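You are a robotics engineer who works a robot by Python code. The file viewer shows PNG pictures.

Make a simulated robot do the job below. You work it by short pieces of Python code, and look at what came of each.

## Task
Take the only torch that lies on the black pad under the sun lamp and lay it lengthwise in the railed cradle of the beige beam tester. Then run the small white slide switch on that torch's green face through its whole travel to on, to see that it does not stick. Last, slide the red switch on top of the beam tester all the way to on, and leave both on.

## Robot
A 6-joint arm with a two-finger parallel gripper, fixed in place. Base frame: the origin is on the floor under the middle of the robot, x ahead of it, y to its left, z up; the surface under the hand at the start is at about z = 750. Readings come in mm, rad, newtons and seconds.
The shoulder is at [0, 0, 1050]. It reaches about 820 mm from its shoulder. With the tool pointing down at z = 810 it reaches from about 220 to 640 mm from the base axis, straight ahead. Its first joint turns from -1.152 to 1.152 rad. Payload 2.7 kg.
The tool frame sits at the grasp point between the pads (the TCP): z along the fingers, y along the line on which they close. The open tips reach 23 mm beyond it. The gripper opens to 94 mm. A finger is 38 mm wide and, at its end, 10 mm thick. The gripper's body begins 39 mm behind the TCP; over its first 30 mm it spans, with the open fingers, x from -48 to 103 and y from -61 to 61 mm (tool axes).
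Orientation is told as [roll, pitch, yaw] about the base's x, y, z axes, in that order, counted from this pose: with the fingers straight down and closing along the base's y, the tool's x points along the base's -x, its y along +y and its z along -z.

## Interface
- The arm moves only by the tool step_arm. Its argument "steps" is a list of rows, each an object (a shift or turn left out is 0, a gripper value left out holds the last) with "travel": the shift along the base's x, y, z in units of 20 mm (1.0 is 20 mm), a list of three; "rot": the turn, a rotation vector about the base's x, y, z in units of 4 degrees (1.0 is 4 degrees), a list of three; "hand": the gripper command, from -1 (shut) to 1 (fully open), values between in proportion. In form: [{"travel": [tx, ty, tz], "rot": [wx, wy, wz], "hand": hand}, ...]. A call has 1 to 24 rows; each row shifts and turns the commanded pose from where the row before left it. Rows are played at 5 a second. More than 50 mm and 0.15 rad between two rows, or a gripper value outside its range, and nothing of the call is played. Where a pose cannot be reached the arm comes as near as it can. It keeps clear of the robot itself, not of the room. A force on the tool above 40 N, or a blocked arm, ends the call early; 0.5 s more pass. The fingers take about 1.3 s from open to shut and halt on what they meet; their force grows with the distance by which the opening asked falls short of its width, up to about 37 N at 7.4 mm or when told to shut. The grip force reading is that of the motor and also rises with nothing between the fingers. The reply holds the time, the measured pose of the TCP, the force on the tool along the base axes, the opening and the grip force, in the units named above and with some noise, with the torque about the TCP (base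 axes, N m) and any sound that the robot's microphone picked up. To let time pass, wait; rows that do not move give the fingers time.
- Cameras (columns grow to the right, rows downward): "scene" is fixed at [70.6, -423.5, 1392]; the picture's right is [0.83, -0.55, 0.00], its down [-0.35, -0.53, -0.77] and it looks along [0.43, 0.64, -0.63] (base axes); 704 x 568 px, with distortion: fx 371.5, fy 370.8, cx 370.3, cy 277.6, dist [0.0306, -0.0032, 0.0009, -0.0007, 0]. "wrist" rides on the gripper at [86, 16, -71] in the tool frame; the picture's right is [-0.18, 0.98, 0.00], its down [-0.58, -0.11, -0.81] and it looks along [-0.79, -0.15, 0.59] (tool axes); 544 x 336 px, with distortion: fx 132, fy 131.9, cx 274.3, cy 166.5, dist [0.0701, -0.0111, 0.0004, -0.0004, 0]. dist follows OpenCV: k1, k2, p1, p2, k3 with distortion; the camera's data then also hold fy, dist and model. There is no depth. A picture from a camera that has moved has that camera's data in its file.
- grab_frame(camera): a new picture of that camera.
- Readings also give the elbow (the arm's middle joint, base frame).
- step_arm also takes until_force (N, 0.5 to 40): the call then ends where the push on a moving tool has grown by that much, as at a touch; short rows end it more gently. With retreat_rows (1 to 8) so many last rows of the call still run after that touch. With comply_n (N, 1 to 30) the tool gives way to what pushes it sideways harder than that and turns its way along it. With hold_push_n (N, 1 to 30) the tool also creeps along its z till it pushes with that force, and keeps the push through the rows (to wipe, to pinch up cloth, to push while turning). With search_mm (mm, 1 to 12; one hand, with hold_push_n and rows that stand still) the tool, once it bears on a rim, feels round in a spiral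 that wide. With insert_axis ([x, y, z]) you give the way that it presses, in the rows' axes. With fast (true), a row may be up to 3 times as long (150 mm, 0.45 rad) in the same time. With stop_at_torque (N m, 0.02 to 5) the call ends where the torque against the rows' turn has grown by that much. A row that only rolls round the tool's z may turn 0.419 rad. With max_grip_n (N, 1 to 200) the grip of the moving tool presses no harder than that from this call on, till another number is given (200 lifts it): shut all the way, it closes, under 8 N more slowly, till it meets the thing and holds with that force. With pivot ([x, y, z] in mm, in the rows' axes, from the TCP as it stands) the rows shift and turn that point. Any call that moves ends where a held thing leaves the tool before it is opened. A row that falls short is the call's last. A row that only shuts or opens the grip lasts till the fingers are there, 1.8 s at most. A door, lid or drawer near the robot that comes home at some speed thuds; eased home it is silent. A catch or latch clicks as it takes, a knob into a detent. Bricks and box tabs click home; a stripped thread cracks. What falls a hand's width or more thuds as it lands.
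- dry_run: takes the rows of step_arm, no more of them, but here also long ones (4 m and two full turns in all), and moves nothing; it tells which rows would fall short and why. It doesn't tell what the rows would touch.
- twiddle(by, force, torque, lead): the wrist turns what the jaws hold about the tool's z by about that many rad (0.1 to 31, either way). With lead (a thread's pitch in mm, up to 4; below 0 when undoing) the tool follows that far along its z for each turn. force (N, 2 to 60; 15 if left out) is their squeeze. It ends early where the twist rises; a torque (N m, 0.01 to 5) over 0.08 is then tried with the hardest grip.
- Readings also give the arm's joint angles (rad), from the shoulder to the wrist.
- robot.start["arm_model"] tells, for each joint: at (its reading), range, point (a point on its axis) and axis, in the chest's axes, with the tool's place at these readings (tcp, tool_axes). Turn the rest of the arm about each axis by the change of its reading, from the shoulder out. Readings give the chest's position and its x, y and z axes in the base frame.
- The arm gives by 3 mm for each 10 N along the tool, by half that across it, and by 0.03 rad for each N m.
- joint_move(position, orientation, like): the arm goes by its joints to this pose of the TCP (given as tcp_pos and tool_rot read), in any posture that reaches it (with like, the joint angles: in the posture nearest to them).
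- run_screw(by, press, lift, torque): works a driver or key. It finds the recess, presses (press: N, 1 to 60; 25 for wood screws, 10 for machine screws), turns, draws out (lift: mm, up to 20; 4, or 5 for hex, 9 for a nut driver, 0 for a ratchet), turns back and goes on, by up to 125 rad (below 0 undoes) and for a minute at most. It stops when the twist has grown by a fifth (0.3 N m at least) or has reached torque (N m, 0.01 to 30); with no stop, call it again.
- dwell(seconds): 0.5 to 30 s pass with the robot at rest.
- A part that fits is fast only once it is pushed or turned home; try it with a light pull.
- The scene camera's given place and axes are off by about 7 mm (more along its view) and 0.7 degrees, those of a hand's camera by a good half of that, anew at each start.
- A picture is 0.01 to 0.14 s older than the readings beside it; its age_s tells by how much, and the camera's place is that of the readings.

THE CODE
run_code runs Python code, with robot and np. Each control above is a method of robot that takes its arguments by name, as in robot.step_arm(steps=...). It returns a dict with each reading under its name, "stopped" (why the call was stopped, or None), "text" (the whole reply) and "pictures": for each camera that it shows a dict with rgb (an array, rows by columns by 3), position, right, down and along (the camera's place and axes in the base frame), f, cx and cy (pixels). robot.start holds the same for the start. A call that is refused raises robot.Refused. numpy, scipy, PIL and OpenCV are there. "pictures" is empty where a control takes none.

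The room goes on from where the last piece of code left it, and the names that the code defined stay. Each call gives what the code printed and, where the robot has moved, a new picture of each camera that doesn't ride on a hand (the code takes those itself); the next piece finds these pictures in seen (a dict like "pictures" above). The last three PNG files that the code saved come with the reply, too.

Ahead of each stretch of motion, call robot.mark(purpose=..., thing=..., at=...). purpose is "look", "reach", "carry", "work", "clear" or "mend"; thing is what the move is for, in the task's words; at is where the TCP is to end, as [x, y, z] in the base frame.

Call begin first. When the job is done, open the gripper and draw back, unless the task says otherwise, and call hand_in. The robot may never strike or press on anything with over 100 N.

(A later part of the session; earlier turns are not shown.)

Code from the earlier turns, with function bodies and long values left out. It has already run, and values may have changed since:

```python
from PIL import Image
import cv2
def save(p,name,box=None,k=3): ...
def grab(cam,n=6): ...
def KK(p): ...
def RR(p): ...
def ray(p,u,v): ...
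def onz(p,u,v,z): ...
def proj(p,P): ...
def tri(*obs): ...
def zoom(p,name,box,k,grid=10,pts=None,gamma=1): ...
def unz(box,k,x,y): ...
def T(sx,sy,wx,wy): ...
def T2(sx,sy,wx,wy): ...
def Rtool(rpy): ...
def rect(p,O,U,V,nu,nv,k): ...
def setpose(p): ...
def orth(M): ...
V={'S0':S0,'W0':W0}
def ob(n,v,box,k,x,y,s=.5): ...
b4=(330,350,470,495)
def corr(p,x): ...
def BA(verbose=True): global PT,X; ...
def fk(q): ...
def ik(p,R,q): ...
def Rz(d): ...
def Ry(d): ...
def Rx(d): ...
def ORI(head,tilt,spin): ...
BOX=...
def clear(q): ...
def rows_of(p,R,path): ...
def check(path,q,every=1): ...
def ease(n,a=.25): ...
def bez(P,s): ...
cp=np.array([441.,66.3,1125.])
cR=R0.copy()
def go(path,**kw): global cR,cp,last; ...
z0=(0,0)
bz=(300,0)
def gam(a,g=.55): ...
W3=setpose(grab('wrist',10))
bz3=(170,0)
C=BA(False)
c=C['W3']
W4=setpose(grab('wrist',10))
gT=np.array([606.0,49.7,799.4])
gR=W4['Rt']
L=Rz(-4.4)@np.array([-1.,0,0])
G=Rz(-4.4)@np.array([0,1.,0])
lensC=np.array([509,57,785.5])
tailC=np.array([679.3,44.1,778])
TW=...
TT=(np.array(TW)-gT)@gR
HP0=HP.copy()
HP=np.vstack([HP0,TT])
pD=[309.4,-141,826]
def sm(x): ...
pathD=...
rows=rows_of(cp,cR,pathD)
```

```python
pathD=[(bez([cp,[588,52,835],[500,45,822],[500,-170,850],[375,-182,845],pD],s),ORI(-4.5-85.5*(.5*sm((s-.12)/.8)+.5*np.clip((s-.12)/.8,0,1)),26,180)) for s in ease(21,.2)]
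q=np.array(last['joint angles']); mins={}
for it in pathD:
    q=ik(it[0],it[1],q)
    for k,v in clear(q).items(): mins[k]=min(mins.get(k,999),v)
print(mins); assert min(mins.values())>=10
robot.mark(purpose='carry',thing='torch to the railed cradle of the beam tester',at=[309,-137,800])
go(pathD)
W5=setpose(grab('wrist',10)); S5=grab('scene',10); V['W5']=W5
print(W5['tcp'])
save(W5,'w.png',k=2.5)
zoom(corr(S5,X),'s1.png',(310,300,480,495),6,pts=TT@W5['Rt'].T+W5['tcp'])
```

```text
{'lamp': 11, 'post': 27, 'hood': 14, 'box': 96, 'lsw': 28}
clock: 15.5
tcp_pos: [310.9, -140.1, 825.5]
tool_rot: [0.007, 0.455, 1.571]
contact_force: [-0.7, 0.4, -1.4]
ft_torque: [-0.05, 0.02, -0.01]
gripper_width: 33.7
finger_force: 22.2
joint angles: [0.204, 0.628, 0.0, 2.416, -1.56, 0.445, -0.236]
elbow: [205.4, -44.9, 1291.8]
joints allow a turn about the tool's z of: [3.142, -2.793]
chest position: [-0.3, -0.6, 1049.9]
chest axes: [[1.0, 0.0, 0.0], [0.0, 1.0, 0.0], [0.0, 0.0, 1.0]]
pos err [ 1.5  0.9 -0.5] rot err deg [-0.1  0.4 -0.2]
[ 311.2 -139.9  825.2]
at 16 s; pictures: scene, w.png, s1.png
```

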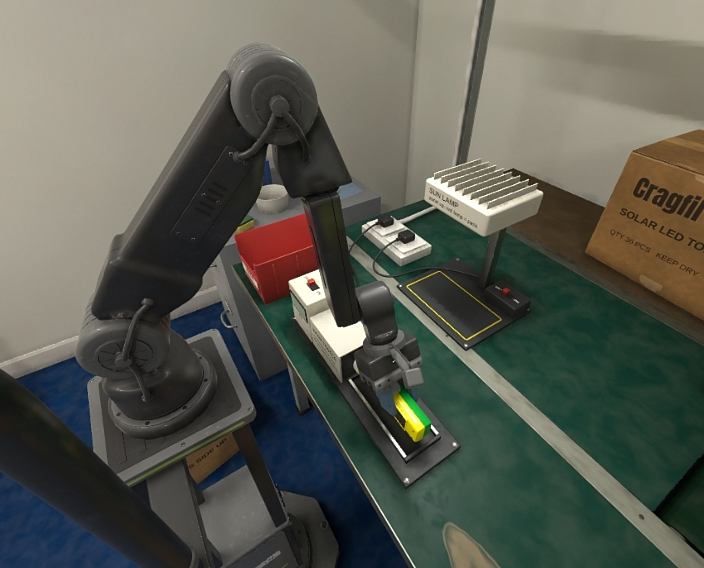

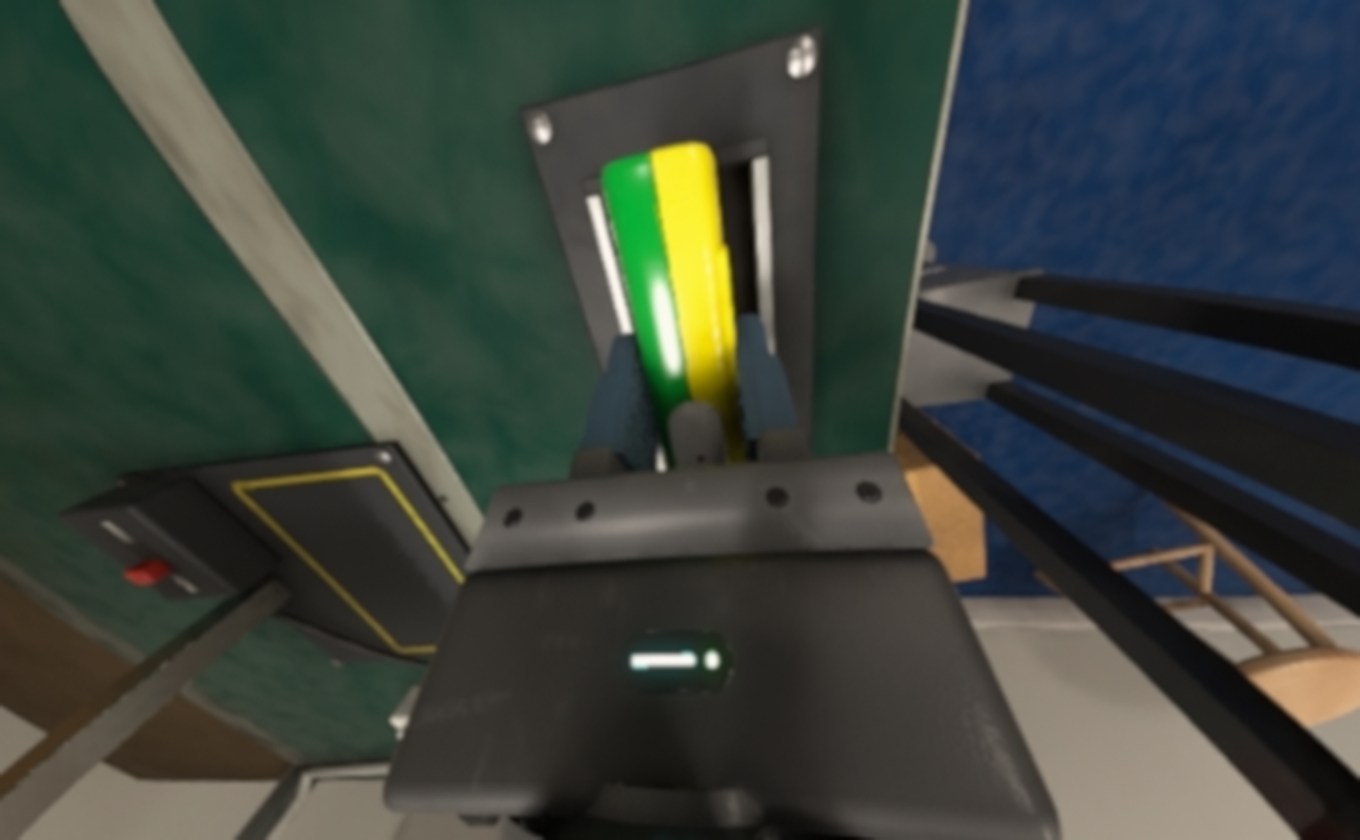

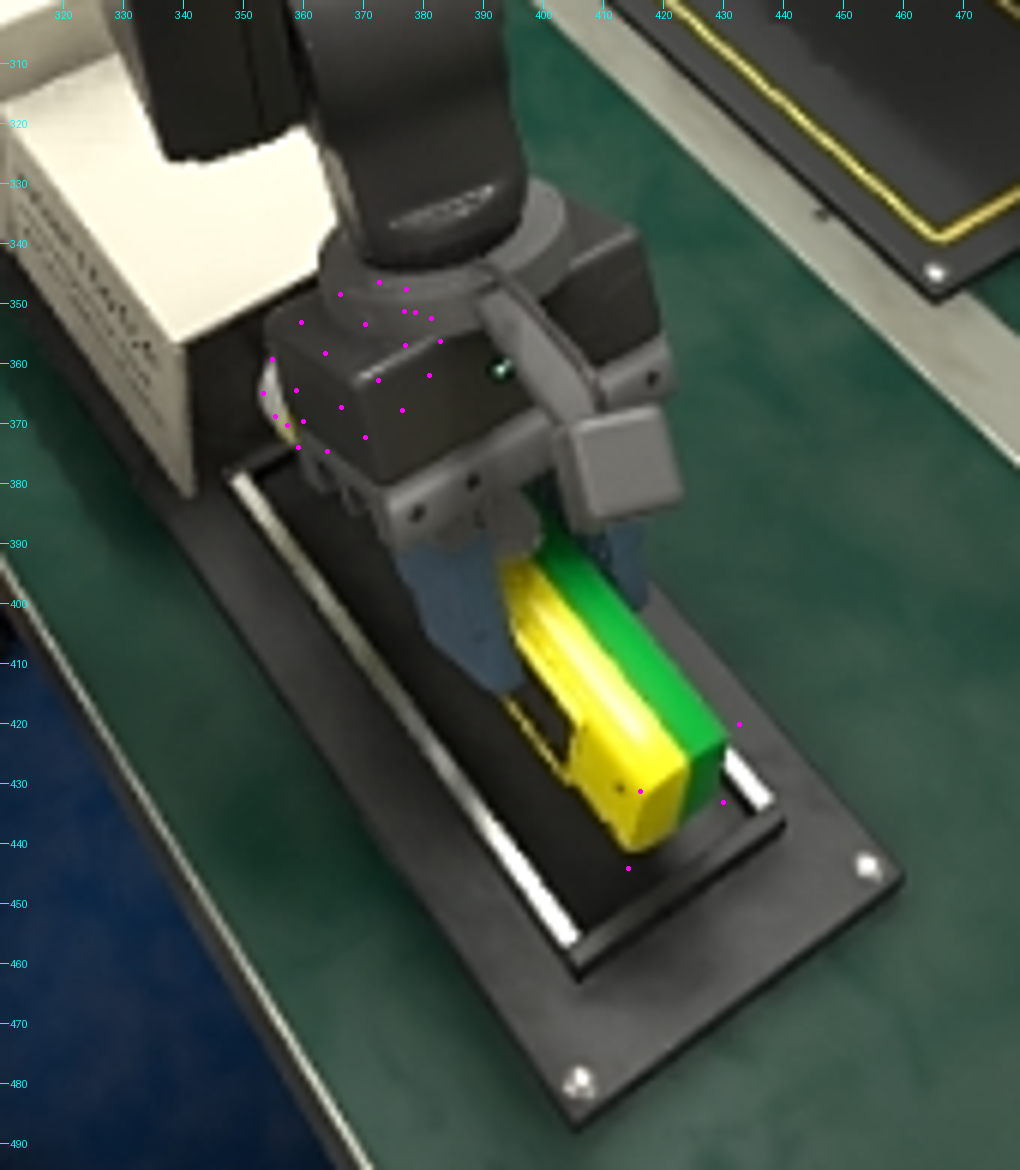

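```python
for n,x,y,s in [('ts2',541,128,.6),('ts1',801,56,.7),('sFR',385,456,.6),('yFR',377,470,.8),('yBR',235,486,1),('nail',442,497,.8),('rsw',147,574,2),('sBL',336,662,.8)]: ob(n,'W5',z0,2.5,x,y,s)
ob('ts1','S0',b4,7,536,912,.4)
ob('rL1','S0',b4,7,526,750,.4); ob('rL1','W5',z0,2.5,760,157,.6)
ob('rR1','S0',b4,7,753,589,.4); ob('rR1','W5',z0,2.5,593,196,.6)
C=BA(False); print(X[:3],X[6:9],{n:PT[n] for n in('ts1','ts2','rL1','rR1','hoodFR','yFL','led','seam')})
Sc=C['S0']; zr=(PT['rL1'][2]+PT['rR1'][2])/2
for nm,(x,y) in dict(railL0=(138,205),railR0=(343,93)).items(): print(nm,onz(Sc,*unz(b4,7,x,y),zr))
print('tail',tri((C['W5'],*unz(z0,2.5,650,152)),(Sc,*unz((310,300),6,688,757))))
print('model',(np.array([lensC,[679.3,44.1,797]])-gT)@gR@W5['Rt'].T+W5['tcp'])
zoom(C['W5'],'w.png',(200,0,340,200),6,gamma=.7,pts=[PT[n] for n in('ts1','ts2','rL1','rR1')])
zoom(Sc,'s1.png',(335,350,395,395),16,gamma=.6)
```

```text
[ 2.3  8.  -2.3] [ 8.6 -0.3 -4.6] {'ts1': array([ 257.7, -241.2,  756.8]), 'ts2': array([ 361.5, -240.9,  757.1]), 'rL1': array([ 274.8, -214.5,  766.3]), 'rR1': array([ 345.1, -214.4,  766. ]), 'hoodFR': array([360.6, -29.2, 837.8]), 'yFL': array([543.9, 127. , 757.1]), 'led': array([585.1,  50.7, 804.8]), 'seam': array([523.1,  55.9, 814.5])}
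railL0 [275.9 -35.9 766.1]
railR0 [345.3 -36.4 766.1]
tail (array([ 310.1, -212.7,  826.4]), [0.4, 0.4])
model [[ 311.4  -42.6  811.3]
 [ 311.  -213.4  822.8]]
at 16 s; pictures: w.png, s1.png
```

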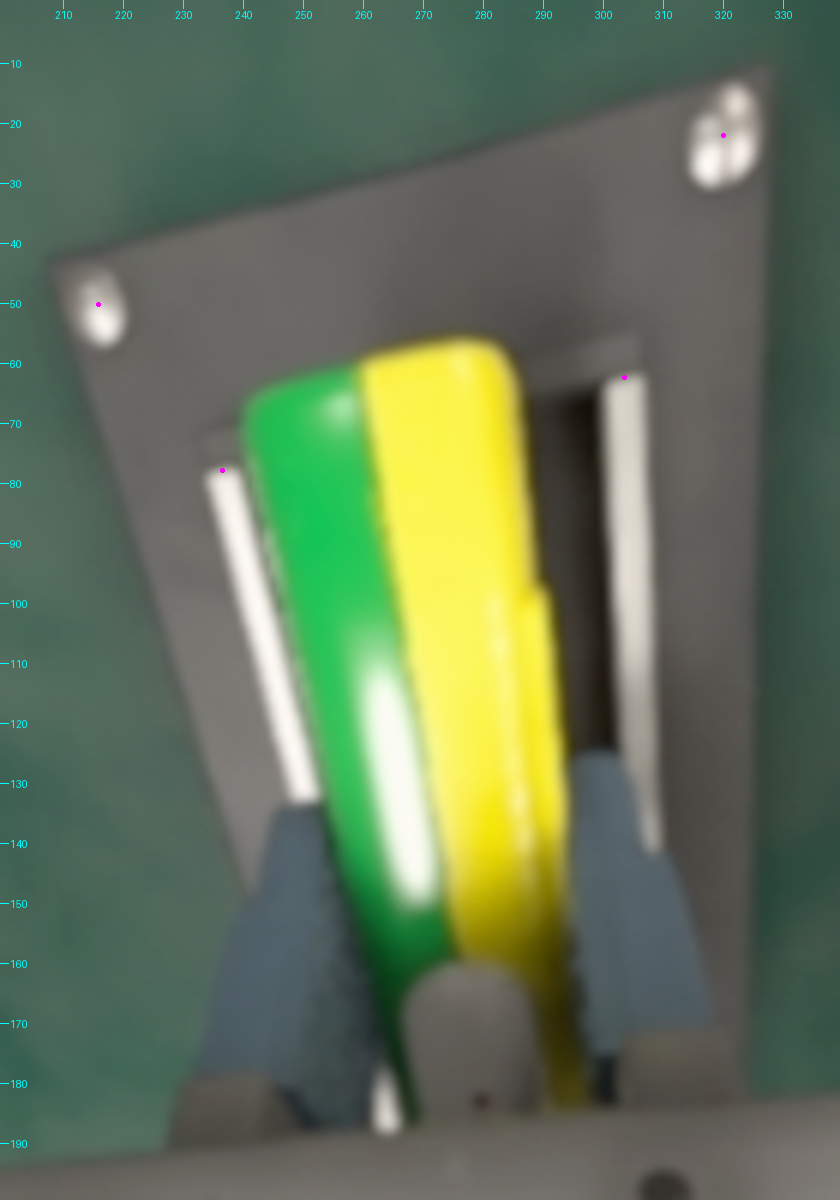

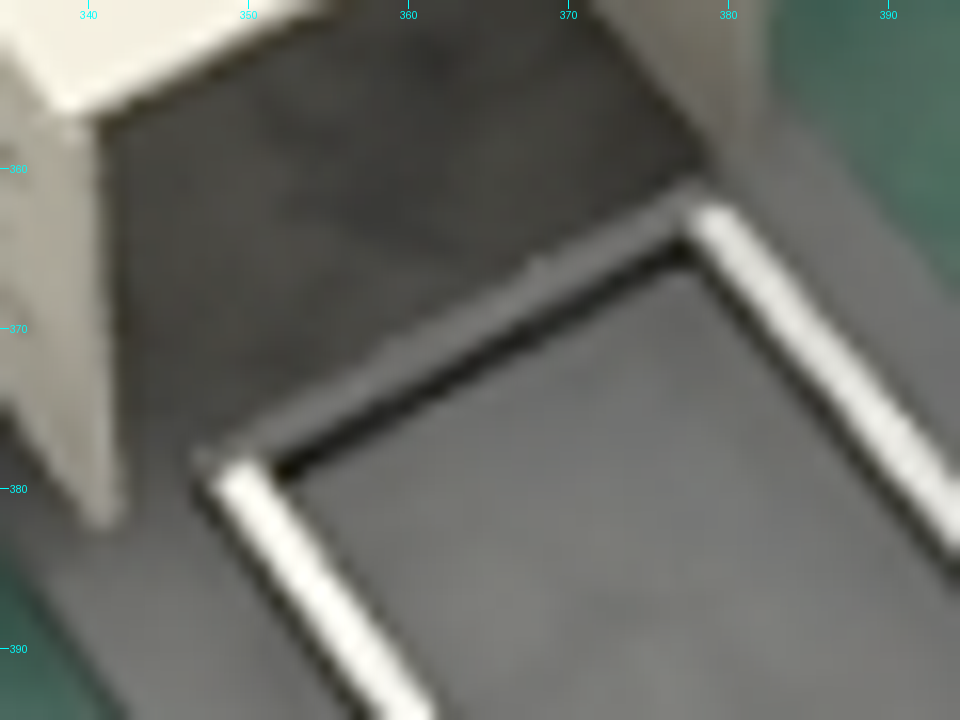

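```python
p=cp.copy()
path=[(np.array([p[0]-.4,p[1]+.3,z]),cR) for z in (821,816,811,807,804,802,800.5,799.5,798.5,797.5,796.5,795.5)]
r=go(path,until_force=3.5)
W6=setpose(grab('wrist',10)); S6=grab('scene',10)
print(W6['tcp'])
zoom(corr(W6,X),'w.png',(200,0,340,200),6,gamma=.7)
zoom(corr(S6,X),'s1.png',(310,300,480,495),6,gamma=.7)
```

```text
clock: 17.8
tcp_pos: [309.1, -140.8, 800.0]
tool_rot: [0.007, 0.455, 1.571]
contact_force: [0.6, 1.1, -0.7]
ft_torque: [-0.05, -0.03, -0.04]
gripper_width: 33.7
finger_force: 21.7
joint angles: [0.23, 0.717, 0.0, 2.395, -1.723, 0.449, -0.084]
elbow: [224.9, -52.2, 1272.7]
joints allow a turn about the tool's z of: [2.967, -2.967]
chest position: [-0.3, -0.6, 1049.9]
chest axes: [[1.0, 0.0, 0.0], [0.0, 1.0, 0.0], [0.0, 0.0, 1.0]]
stopped in row 9: the force on the tool changed by as much as was asked; the commanded pose now lies on the row's line, as far along as the tool got
pos err [ 0.1 -0.1  4.5] rot err deg [-0.1  0.4 -0.2]
[ 311.  -141.4  800.8]
at 18 s; pictures: scene, w.png, s1.png
```

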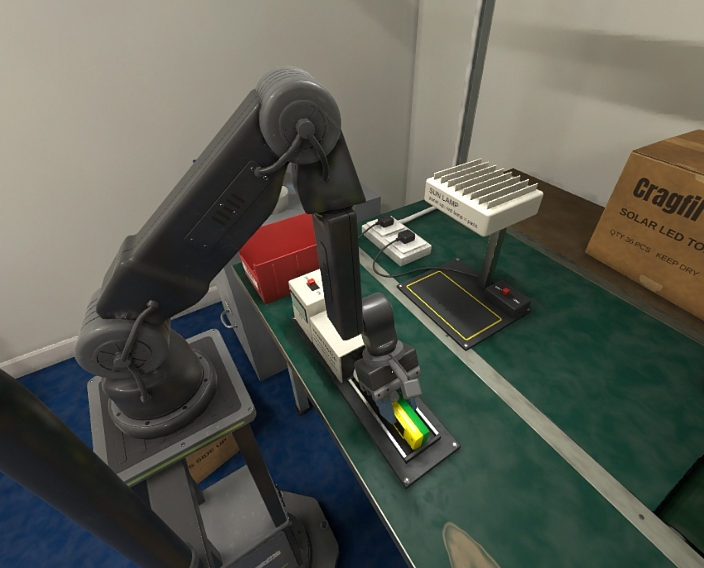

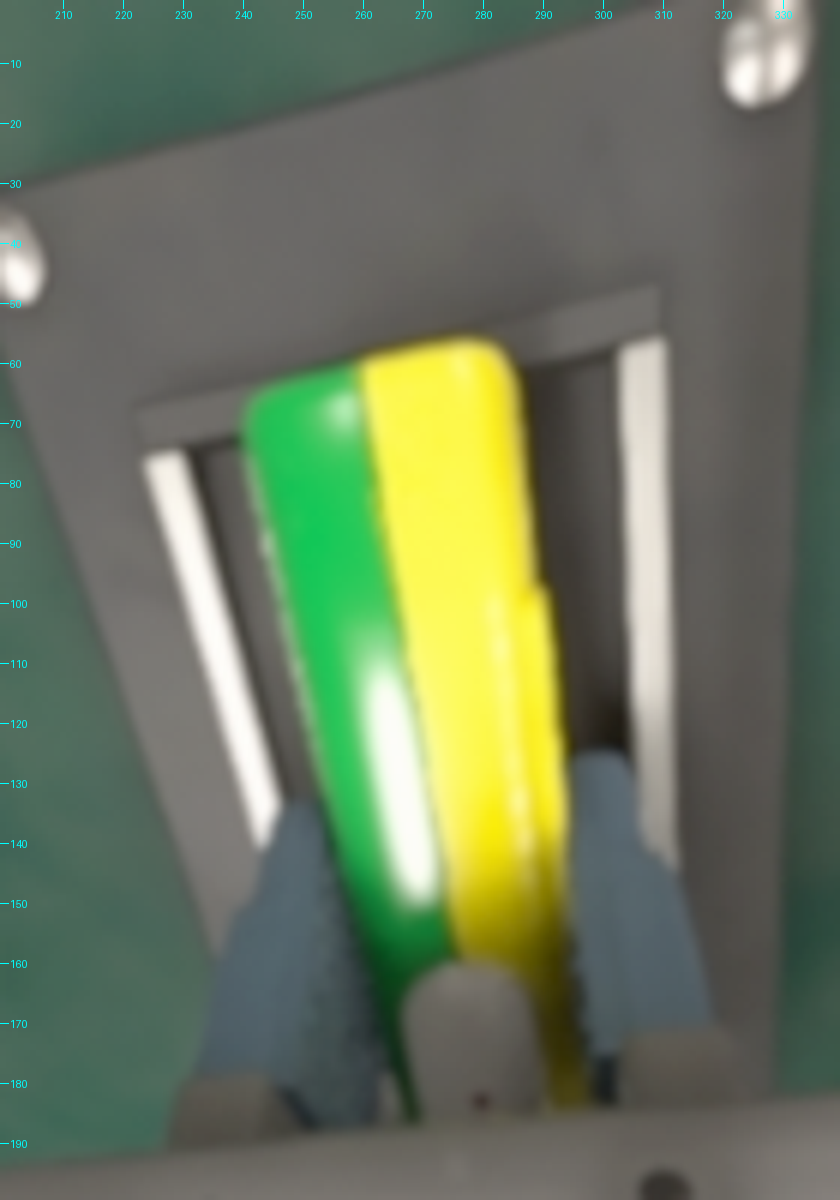

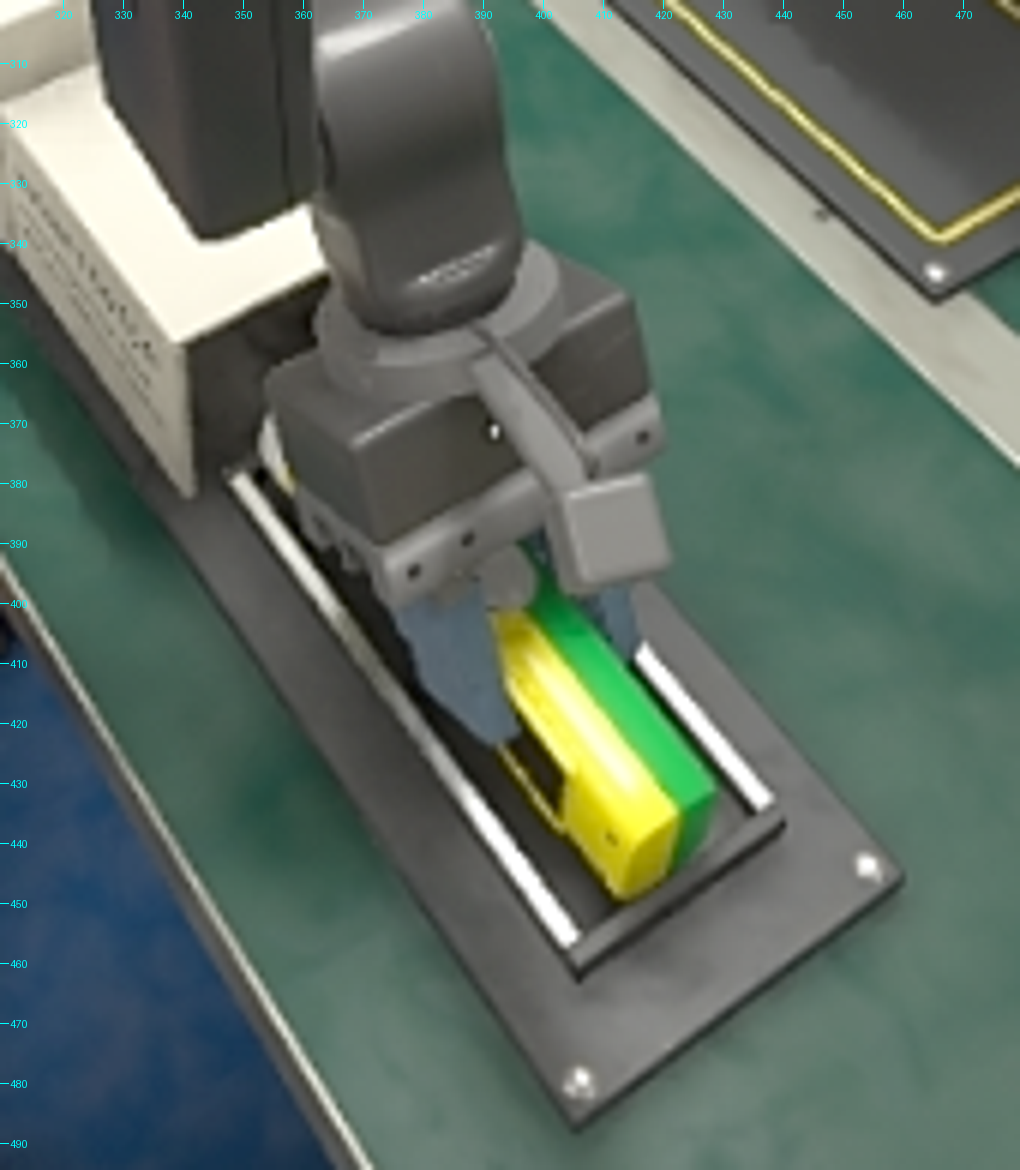

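```python
cp=np.array([309.,-140.7,800.2]); cR=ORI(-90,26,180)
robot.mark(purpose='clear',thing='torch in the cradle',at=[309,-141,800])
h=37.8/47.1-1
r=go([(cp,cR,h)]*4)
W7=setpose(grab('wrist',20)); S7=grab('scene',10)
print(W7['tcp'])
def pair(ps,name,box,k,g=.6):
    Image.fromarray(np.hstack([cv2.resize(gam(p['rgb'][box[1]:box[3],box[0]:box[2]],g),None,fx=k,fy=k,interpolation=cv2.INTER_CUBIC) for p in ps])).save(name)
pair([W6,W7],'w.png',(220,45,325,195),6)
zoom(corr(S7,X),'s1.png',(330,340,460,480),7,gamma=.7)
```

```text
clock: 19.1
tcp_pos: [309.8, -140.4, 800.3]
tool_rot: [-0.001, 0.457, 1.566]
contact_force: [-0.3, 0.1, -0.6]
mean force: [0.01, -0.04, -0.19]
ft_torque: [0.03, -0.02, 0.0]
gripper_width: 37.5
finger_force: 0.1
joint angles: [0.232, 0.716, 0.0, 2.402, -1.754, 0.454, -0.052]
elbow: [224.9, -52.2, 1272.7]
joints allow a turn about the tool's z of: [2.967, -2.967]
chest position: [-0.3, -0.6, 1049.9]
chest axes: [[1.0, 0.0, 0.0], [0.0, 1.0, 0.0], [0.0, 0.0, 1.0]]
pos err [0.8 0.3 0.1] rot err deg [-0.2 -0.1 -0.2]
[ 308.4 -141.2  800.7]
at 19 s; pictures: scene, w.png, s1.png
```

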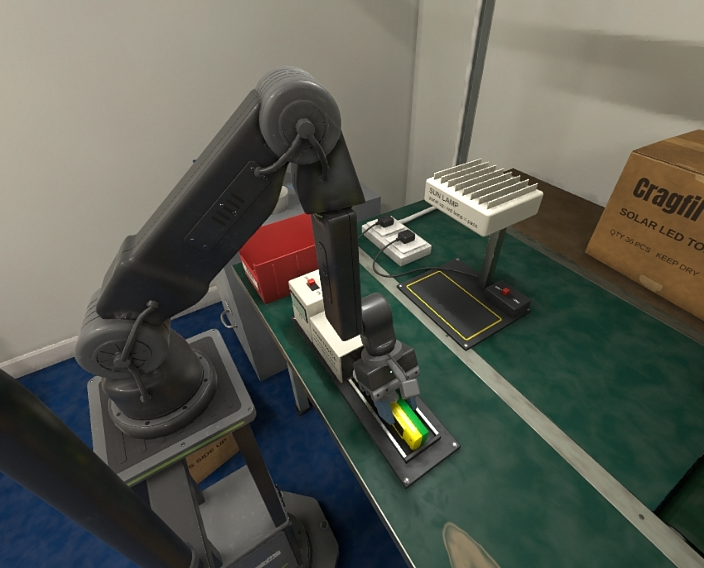

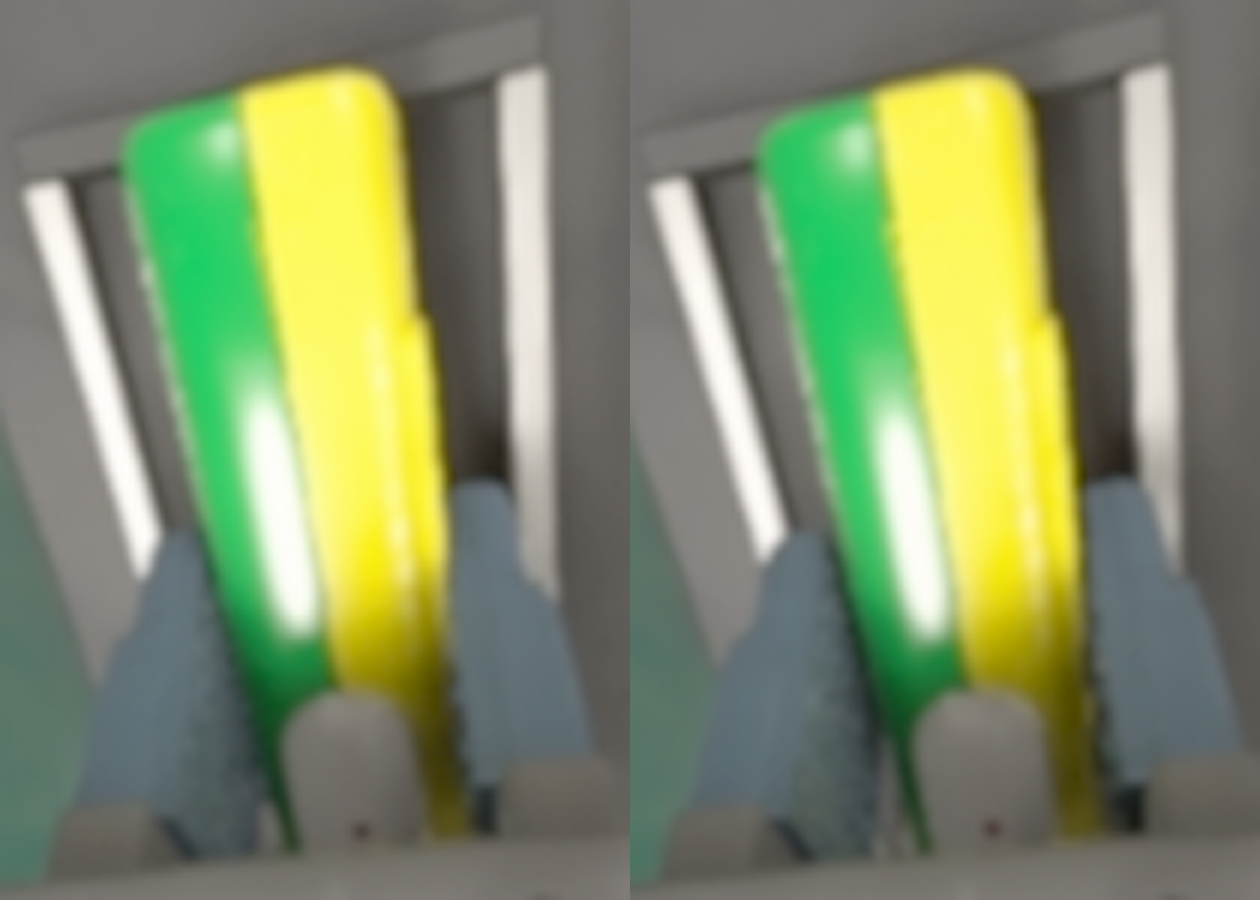

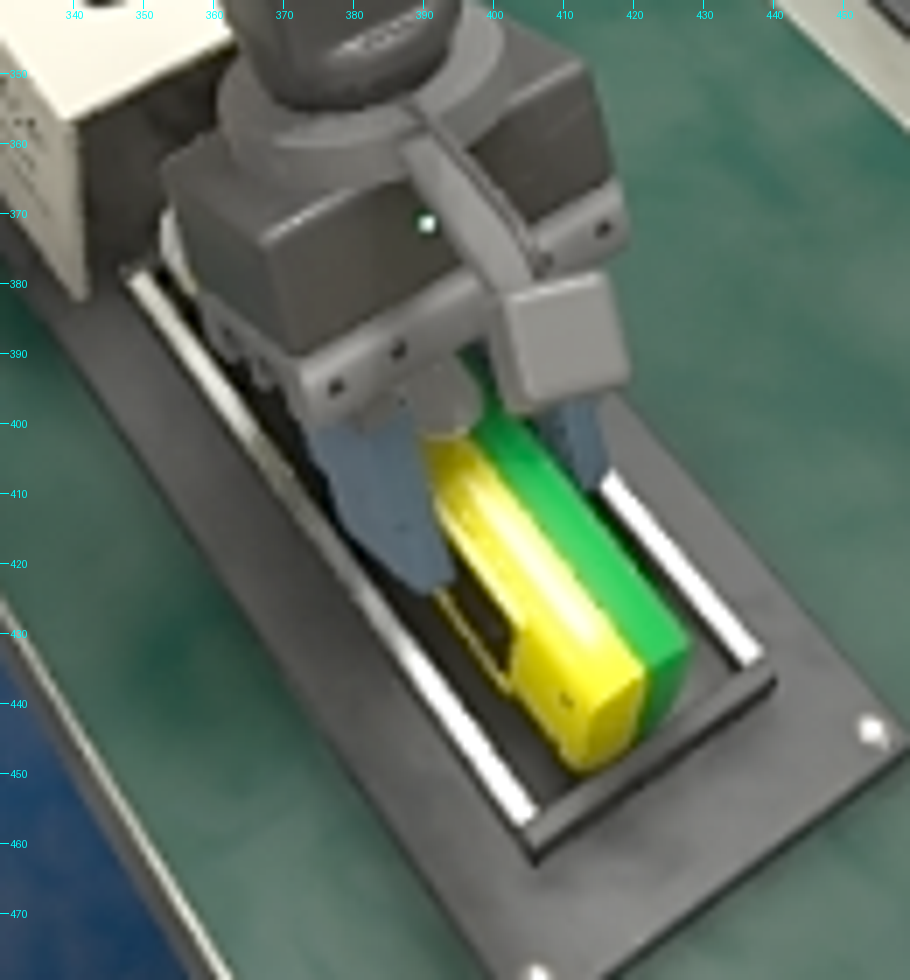

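```python
O=PT['led']
def tf(P): d=np.array(P)-O; return np.array([d@L,d@G,P[2]])
print('W2 cam',tf(C['W2']['position']))
for u,z in[(328.8,776.5),(332,788.5),(335.3,788.5),(338.5,788.5)]: print(u,tf(onz(C['W2'],u,88,z)))
print('W2 body low silhouette',[tf(onz(C['W2'],331.5,70,z)) for z in(768,772,776)], 'label',tf(onz(C['W2'],334.5,70.5,782)))
print('W2 side panel',tf(onz(C['W2'],333.8,2,772)),tf(onz(C['W2'],343.5,1,788)))
print('W1',tf(onz(C['W1'],361.8,4,776.5)),tf(onz(C['W1'],367.5,3,788.5)),tf(onz(C['W1'],372.8,2,788.5)))
print('W3',tf(onz(C['W3'],260.1,180,788.5)),[tf(onz(C['W3'],263.3,181,z)) for z in(788,792,796)])
def tl(p,P): return p['tcp']+p['Rt']@np.array(P,float)
for nm,p,w in(('W4',W4,33.7),('W5',W5,33.7),('W6',W6,33.7),('W7',W7,37.5)):
    c=corr(p,X); P=onz(c,279.8,183,p['tcp'][2]+5); print(nm,'led in tool',(P-p['tcp'])@p['Rt'],'lead edge px',proj(c,[tl(p,[-19,-w/2,z]) for z in(0,10,23)]).tolist())
pair([W3,W5,W7],'w.png',(240,150,290,195),9)
```

```text
W2 cam [ -4.9  65.3 948.7]
328.8 [ 10.1  19.6 776.5]
332 [  9.7  19.8 788.5]
335.3 [ 10.3  16.6 788.5]
338.5 [ 10.9  13.6 788.5]
W2 body low silhouette [array([ -4.9,  15.7, 768. ]), array([ -4.9,  16.8, 772. ]), array([ -4.9,  17.9, 776. ])] label [ -3.9  16.7 782. ]
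W2 side panel [-49.9  18.5 772. ] [-44.8  15.8 788. ]
W1 [ 14.2  19.5 776.5] [ 16.3  20.4 788.5] [ 16.8  17.1 788.5]
W3 [  4.2  20.5 788.5] [array([  6.3,  17.4, 788. ]), array([  3.6,  16.2, 792. ]), array([  1. ,  15.1, 796. ])]
W4 led in tool [-17.3   0.6 -14. ] lead edge px [[263.3340619680531, 173.55360391503024], [263.76316799583685, 165.93005131452372], [264.2649661677138, 156.89365666907747]]
W5 led in tool [-17.3   0.6 -14. ] lead edge px [[263.3340619680531, 173.55360391503024], [263.7631679958368, 165.93005131452375], [264.2649661677138, 156.89365666907747]]
W6 led in tool [-17.3   0.6 -14. ] lead edge px [[263.3340619680531, 173.5536039150303], [263.7631679958368, 165.9300513145238], [264.2649661677138, 156.89365666907753]]
W7 led in tool [-17.2   0.6 -14.1] lead edge px [[261.58922709500564, 173.73356776830119], [262.08858181151066, 166.11572705848238], [262.6727163630759, 157.08512749558616]]
at 19 s; pictures: w.png
```

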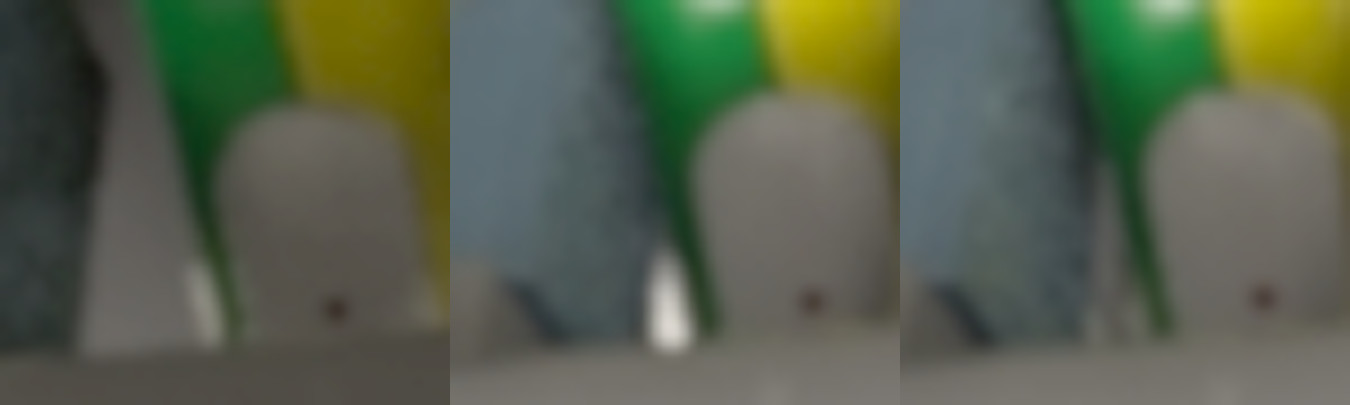

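```python
robot.mark(purpose='work',thing='small white slide switch on the torch',at=[306,-125,800])
r=go([(cp+[-1.3,.8,0],ORI(-89,26,180)),(cp+[-2.3,2,0],ORI(-88.3,26,180))]+[(cp+[-2.3,2,0],ORI(-88.3,26,180))]*0)
W8=setpose(grab('wrist',20))
def ledpx(p,box=(268,150,292,188)):
    a=p['rgb'][box[1]:box[3],box[0]:box[2]].astype(float); d=(a[...,0]-a[...,1])/(a[...,1]+20)*(a[...,2]>.6*a[...,1]); d=cv2.GaussianBlur(d,(0,0),.8)
    v,u=np.unravel_index(d.argmax(),d.shape); w=np.clip(d-d.max()*.6,0,None); m=np.zeros_like(w); m[max(0,v-3):v+4,max(0,u-3):u+4]=1; w*=m
    vv,uu=np.indices(w.shape); return (w*uu).sum()/w.sum()+box[0],(w*vv).sum()/w.sum()+box[1]
def ledinfo(p):
    u,v=ledpx(p); P=onz(corr(p,X),u,v,p['tcp'][2]+5); print('tcp',p['tcp'],'led px',round(u,1),round(v,1),'rel',P-p['tcp'],'tool',(P-p['tcp'])@p['Rt'])
ledinfo(W7);ledinfo(W8)
pair([W7,W8],'w.png',(220,45,325,195),6)
```

```text
clock: 19.8
tcp_pos: [308.2, -139.0, 801.6]
tool_rot: [0.0, 0.458, 1.598]
contact_force: [-0.7, 0.2, -0.6]
ft_torque: [0.02, -0.01, -0.02]
gripper_width: 37.5
finger_force: 0.1
joint angles: [0.237, 0.714, 0.0, 2.41, -1.805, 0.454, -0.038]
elbow: [224.6, -53.9, 1274.1]
joints allow a turn about the tool's z of: [2.967, -2.967]
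chest position: [-0.3, -0.6, 1049.9]
chest axes: [[1.0, 0.0, 0.0], [0.0, 1.0, 0.0], [0.0, 0.0, 1.0]]
pos err [ 1.5 -0.3  1.4] rot err deg [-0.2 -0.  -0.1]
tcp [ 308.4 -141.2  800.7] led px 280.1 182.5 rel [-1.  21.1  5. ] tool [-16.7   1.  -13.8]
tcp [ 309.1 -139.6  799.8] led px 278.3 181.5 rel [-0.  19.7  5. ] tool [-15.5  -0.5 -13.2]
at 20 s; pictures: scene, w.png
```

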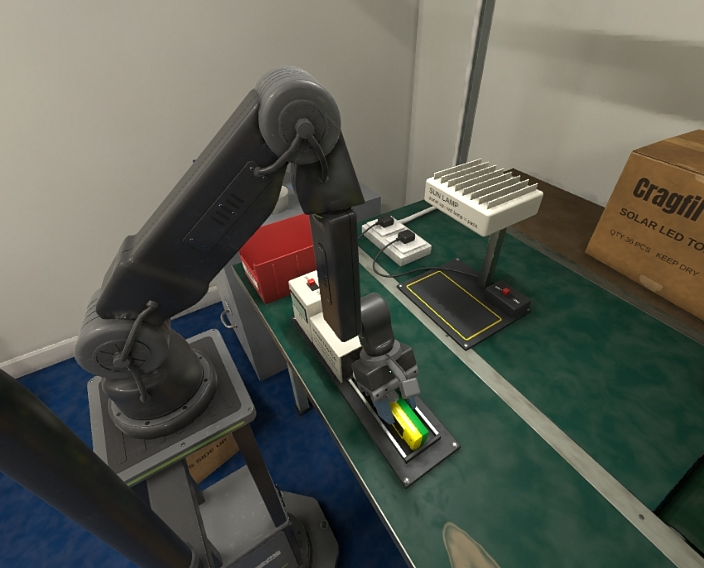

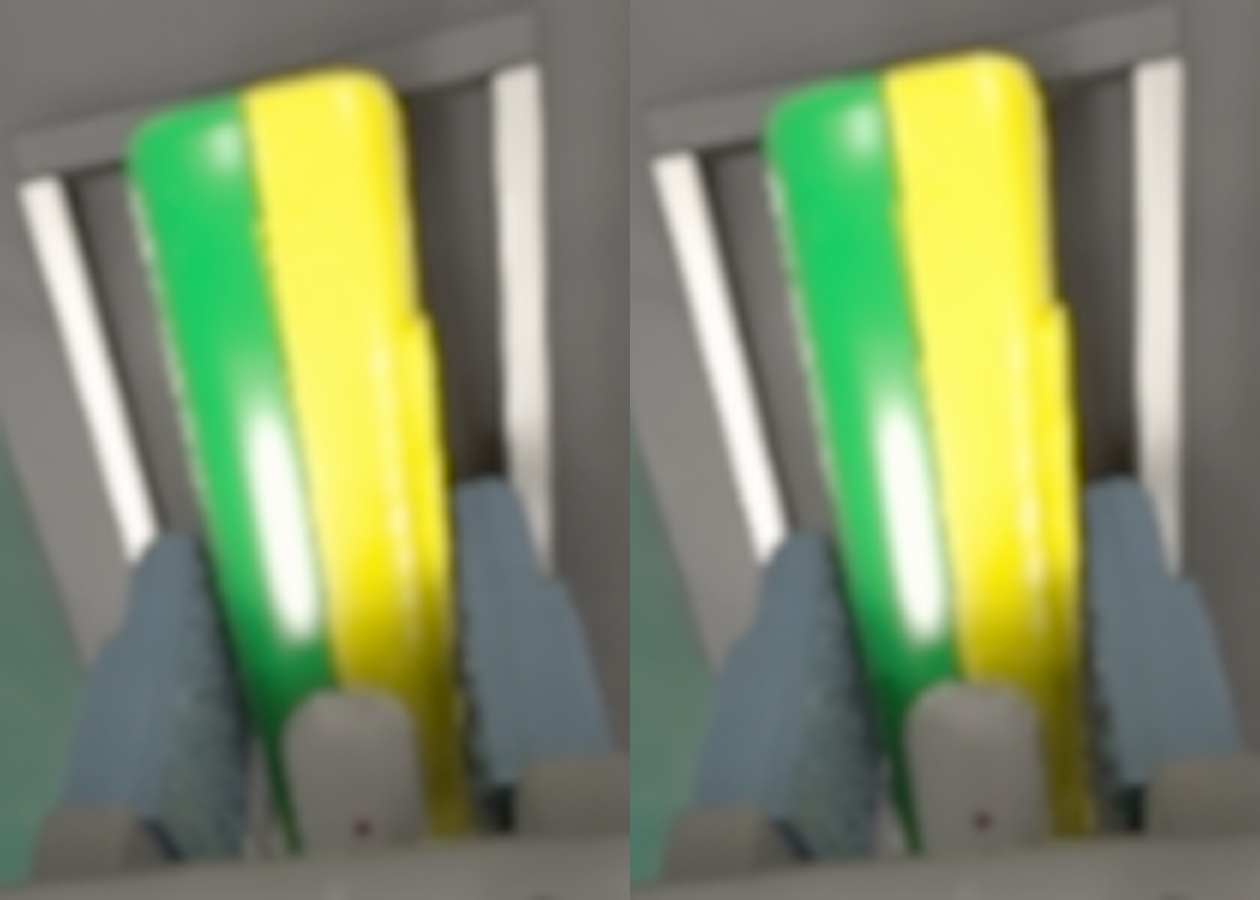

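```python
p=cp.copy()
ds=[1.5,3,4.5,6]+list(np.arange(7,19.1,.8))
path=[(p+[-min(d/6,1)*.9,d,-min(d/6,1)*.6],cR) for d in ds]
r=go(path,until_force=5)
W9=setpose(grab('wrist',20)); S9=grab('scene',10)
ledinfo(W9)
pair([W8,W9],'w.png',(215,25,325,195),6)
pair([S7,S9],'s.png',(320,320,450,470),5)
```

```text
clock: 24.3
tcp_pos: [306.2, -123.9, 800.9]
tool_rot: [-0.002, 0.458, 1.596]
contact_force: [0.4, -0.3, 2.0]
ft_torque: [0.01, -0.05, -0.04]
gripper_width: 37.5
finger_force: 0.1
joint angles: [0.187, 0.71, 0.0, 2.423, -1.77, 0.457, -0.016]
elbow: [226.4, -41.7, 1274.1]
joints allow a turn about the tool's z of: [2.967, -2.967]
chest position: [-0.3, -0.6, 1049.9]
chest axes: [[1.0, 0.0, 0.0], [0.0, 1.0, 0.0], [0.0, 0.0, 1.0]]
heard: click
stopped in row 20: the force on the tool changed by as much as was asked; the commanded pose now lies on the row's line, as far along as the tool got
pos err [ 0.4 -4.2  1.3] rot err deg [-0.2 -0.1 -0.2]
tcp [ 308.2 -123.7  799.4] led px 276.0 170.4 rel [0.6 7.4 5. ] tool [-4.4 -0.8 -7.7]
at 24 s; pictures: scene, w.png, s.png
```

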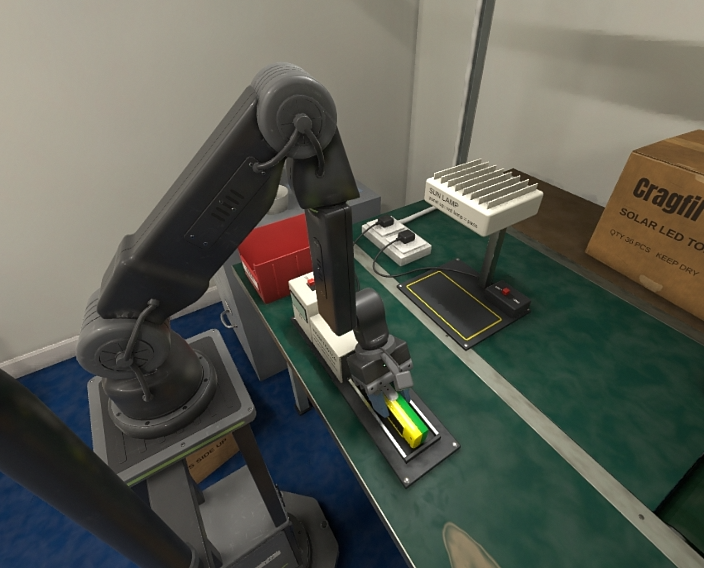

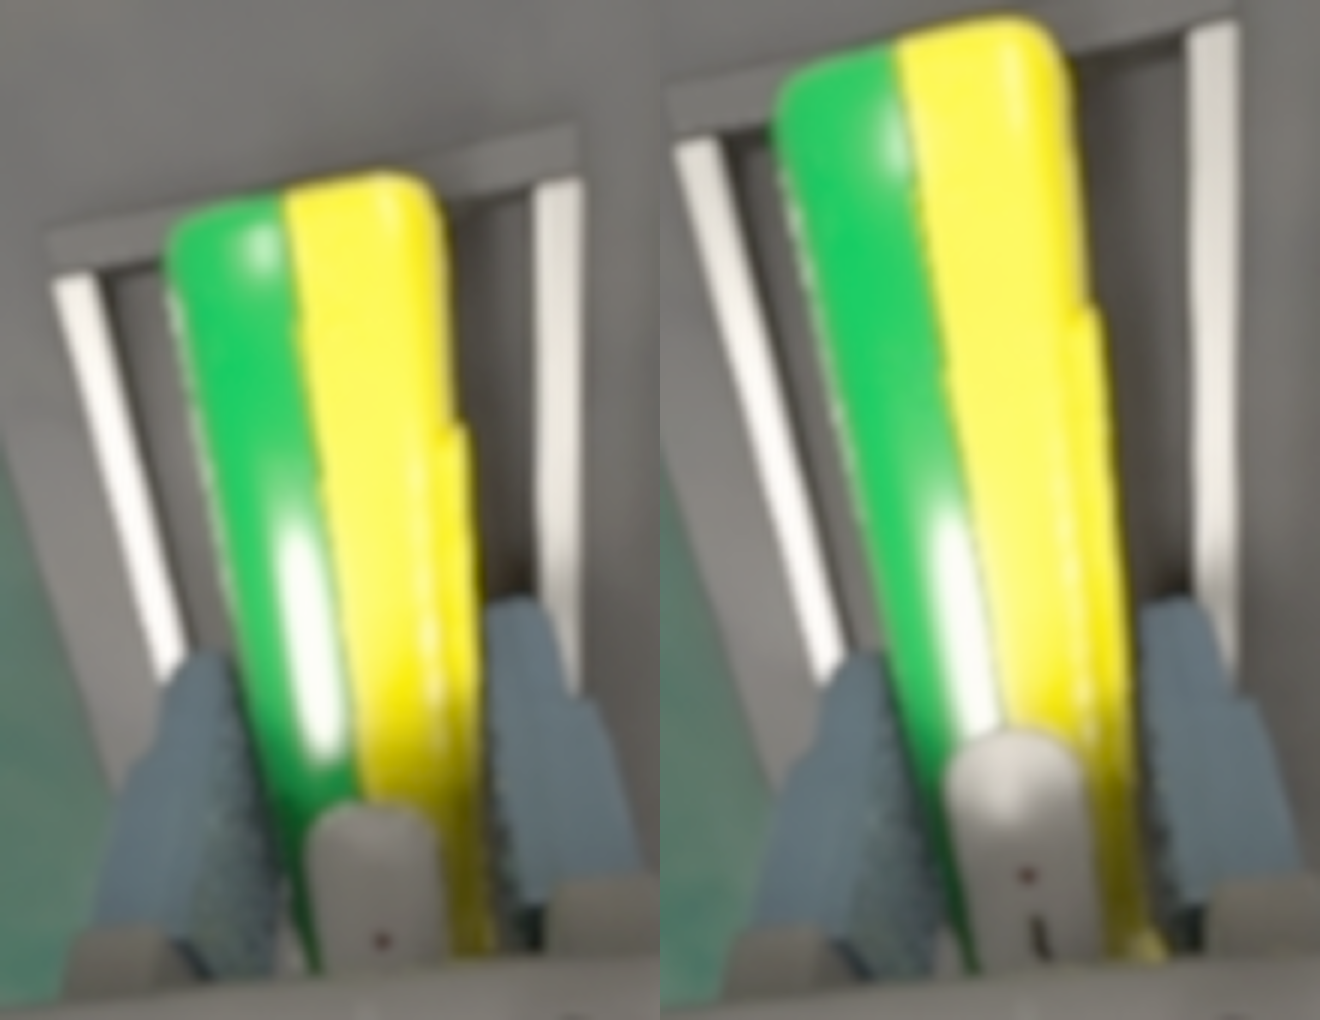

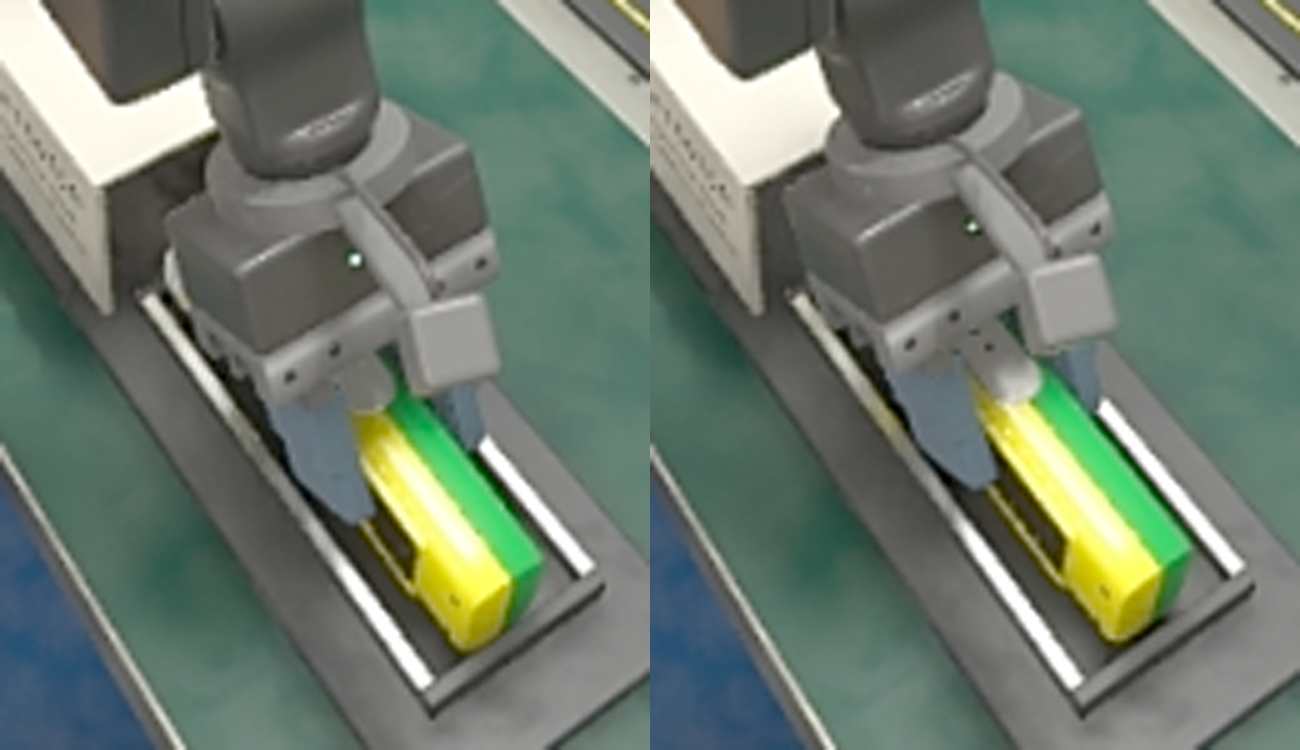

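```python
cp=np.array([305.8,-123.8,799.6]); cR=ORI(-88.3,26,180); p=cp.copy()
r=go([(p+[0,d,0],cR) for d in(.8,1.6,2.4,2.4,2.4,2.4)])
W10=setpose(grab('wrist',20)); S10=grab('scene',10)
ledinfo(W10)
pair([W9,W10],'w.png',(215,15,325,195),6)
```

```text
clock: 25.6
tcp_pos: [308.1, -123.0, 801.1]
tool_rot: [-0.003, 0.464, 1.591]
contact_force: [0.7, -8.0, 3.8]
mean force: [1.51, -7.86, 2.04]
ft_torque: [-0.07, -0.05, -0.18]
gripper_width: 37.6
finger_force: 0.8
joint angles: [0.182, 0.709, 0.0, 2.424, -1.763, 0.461, -0.012]
elbow: [223.1, -37.2, 1275.7]
joints allow a turn about the tool's z of: [2.967, -2.967]
chest position: [-0.3, -0.7, 1049.9]
chest axes: [[1.0, 0.0, 0.0], [0.0, 1.0, 0.0001], [0.0, -0.0001, 1.0]]
pos err [ 2.3 -1.6  1.5] rot err deg [-0.6 -0.2 -0.5]
tcp [ 308.2 -124.3  801.2] led px 275.8 170.1 rel [0.8 7.1 5. ] tool [-4.1 -0.9 -7.6]
at 26 s; pictures: scene, w.png
```

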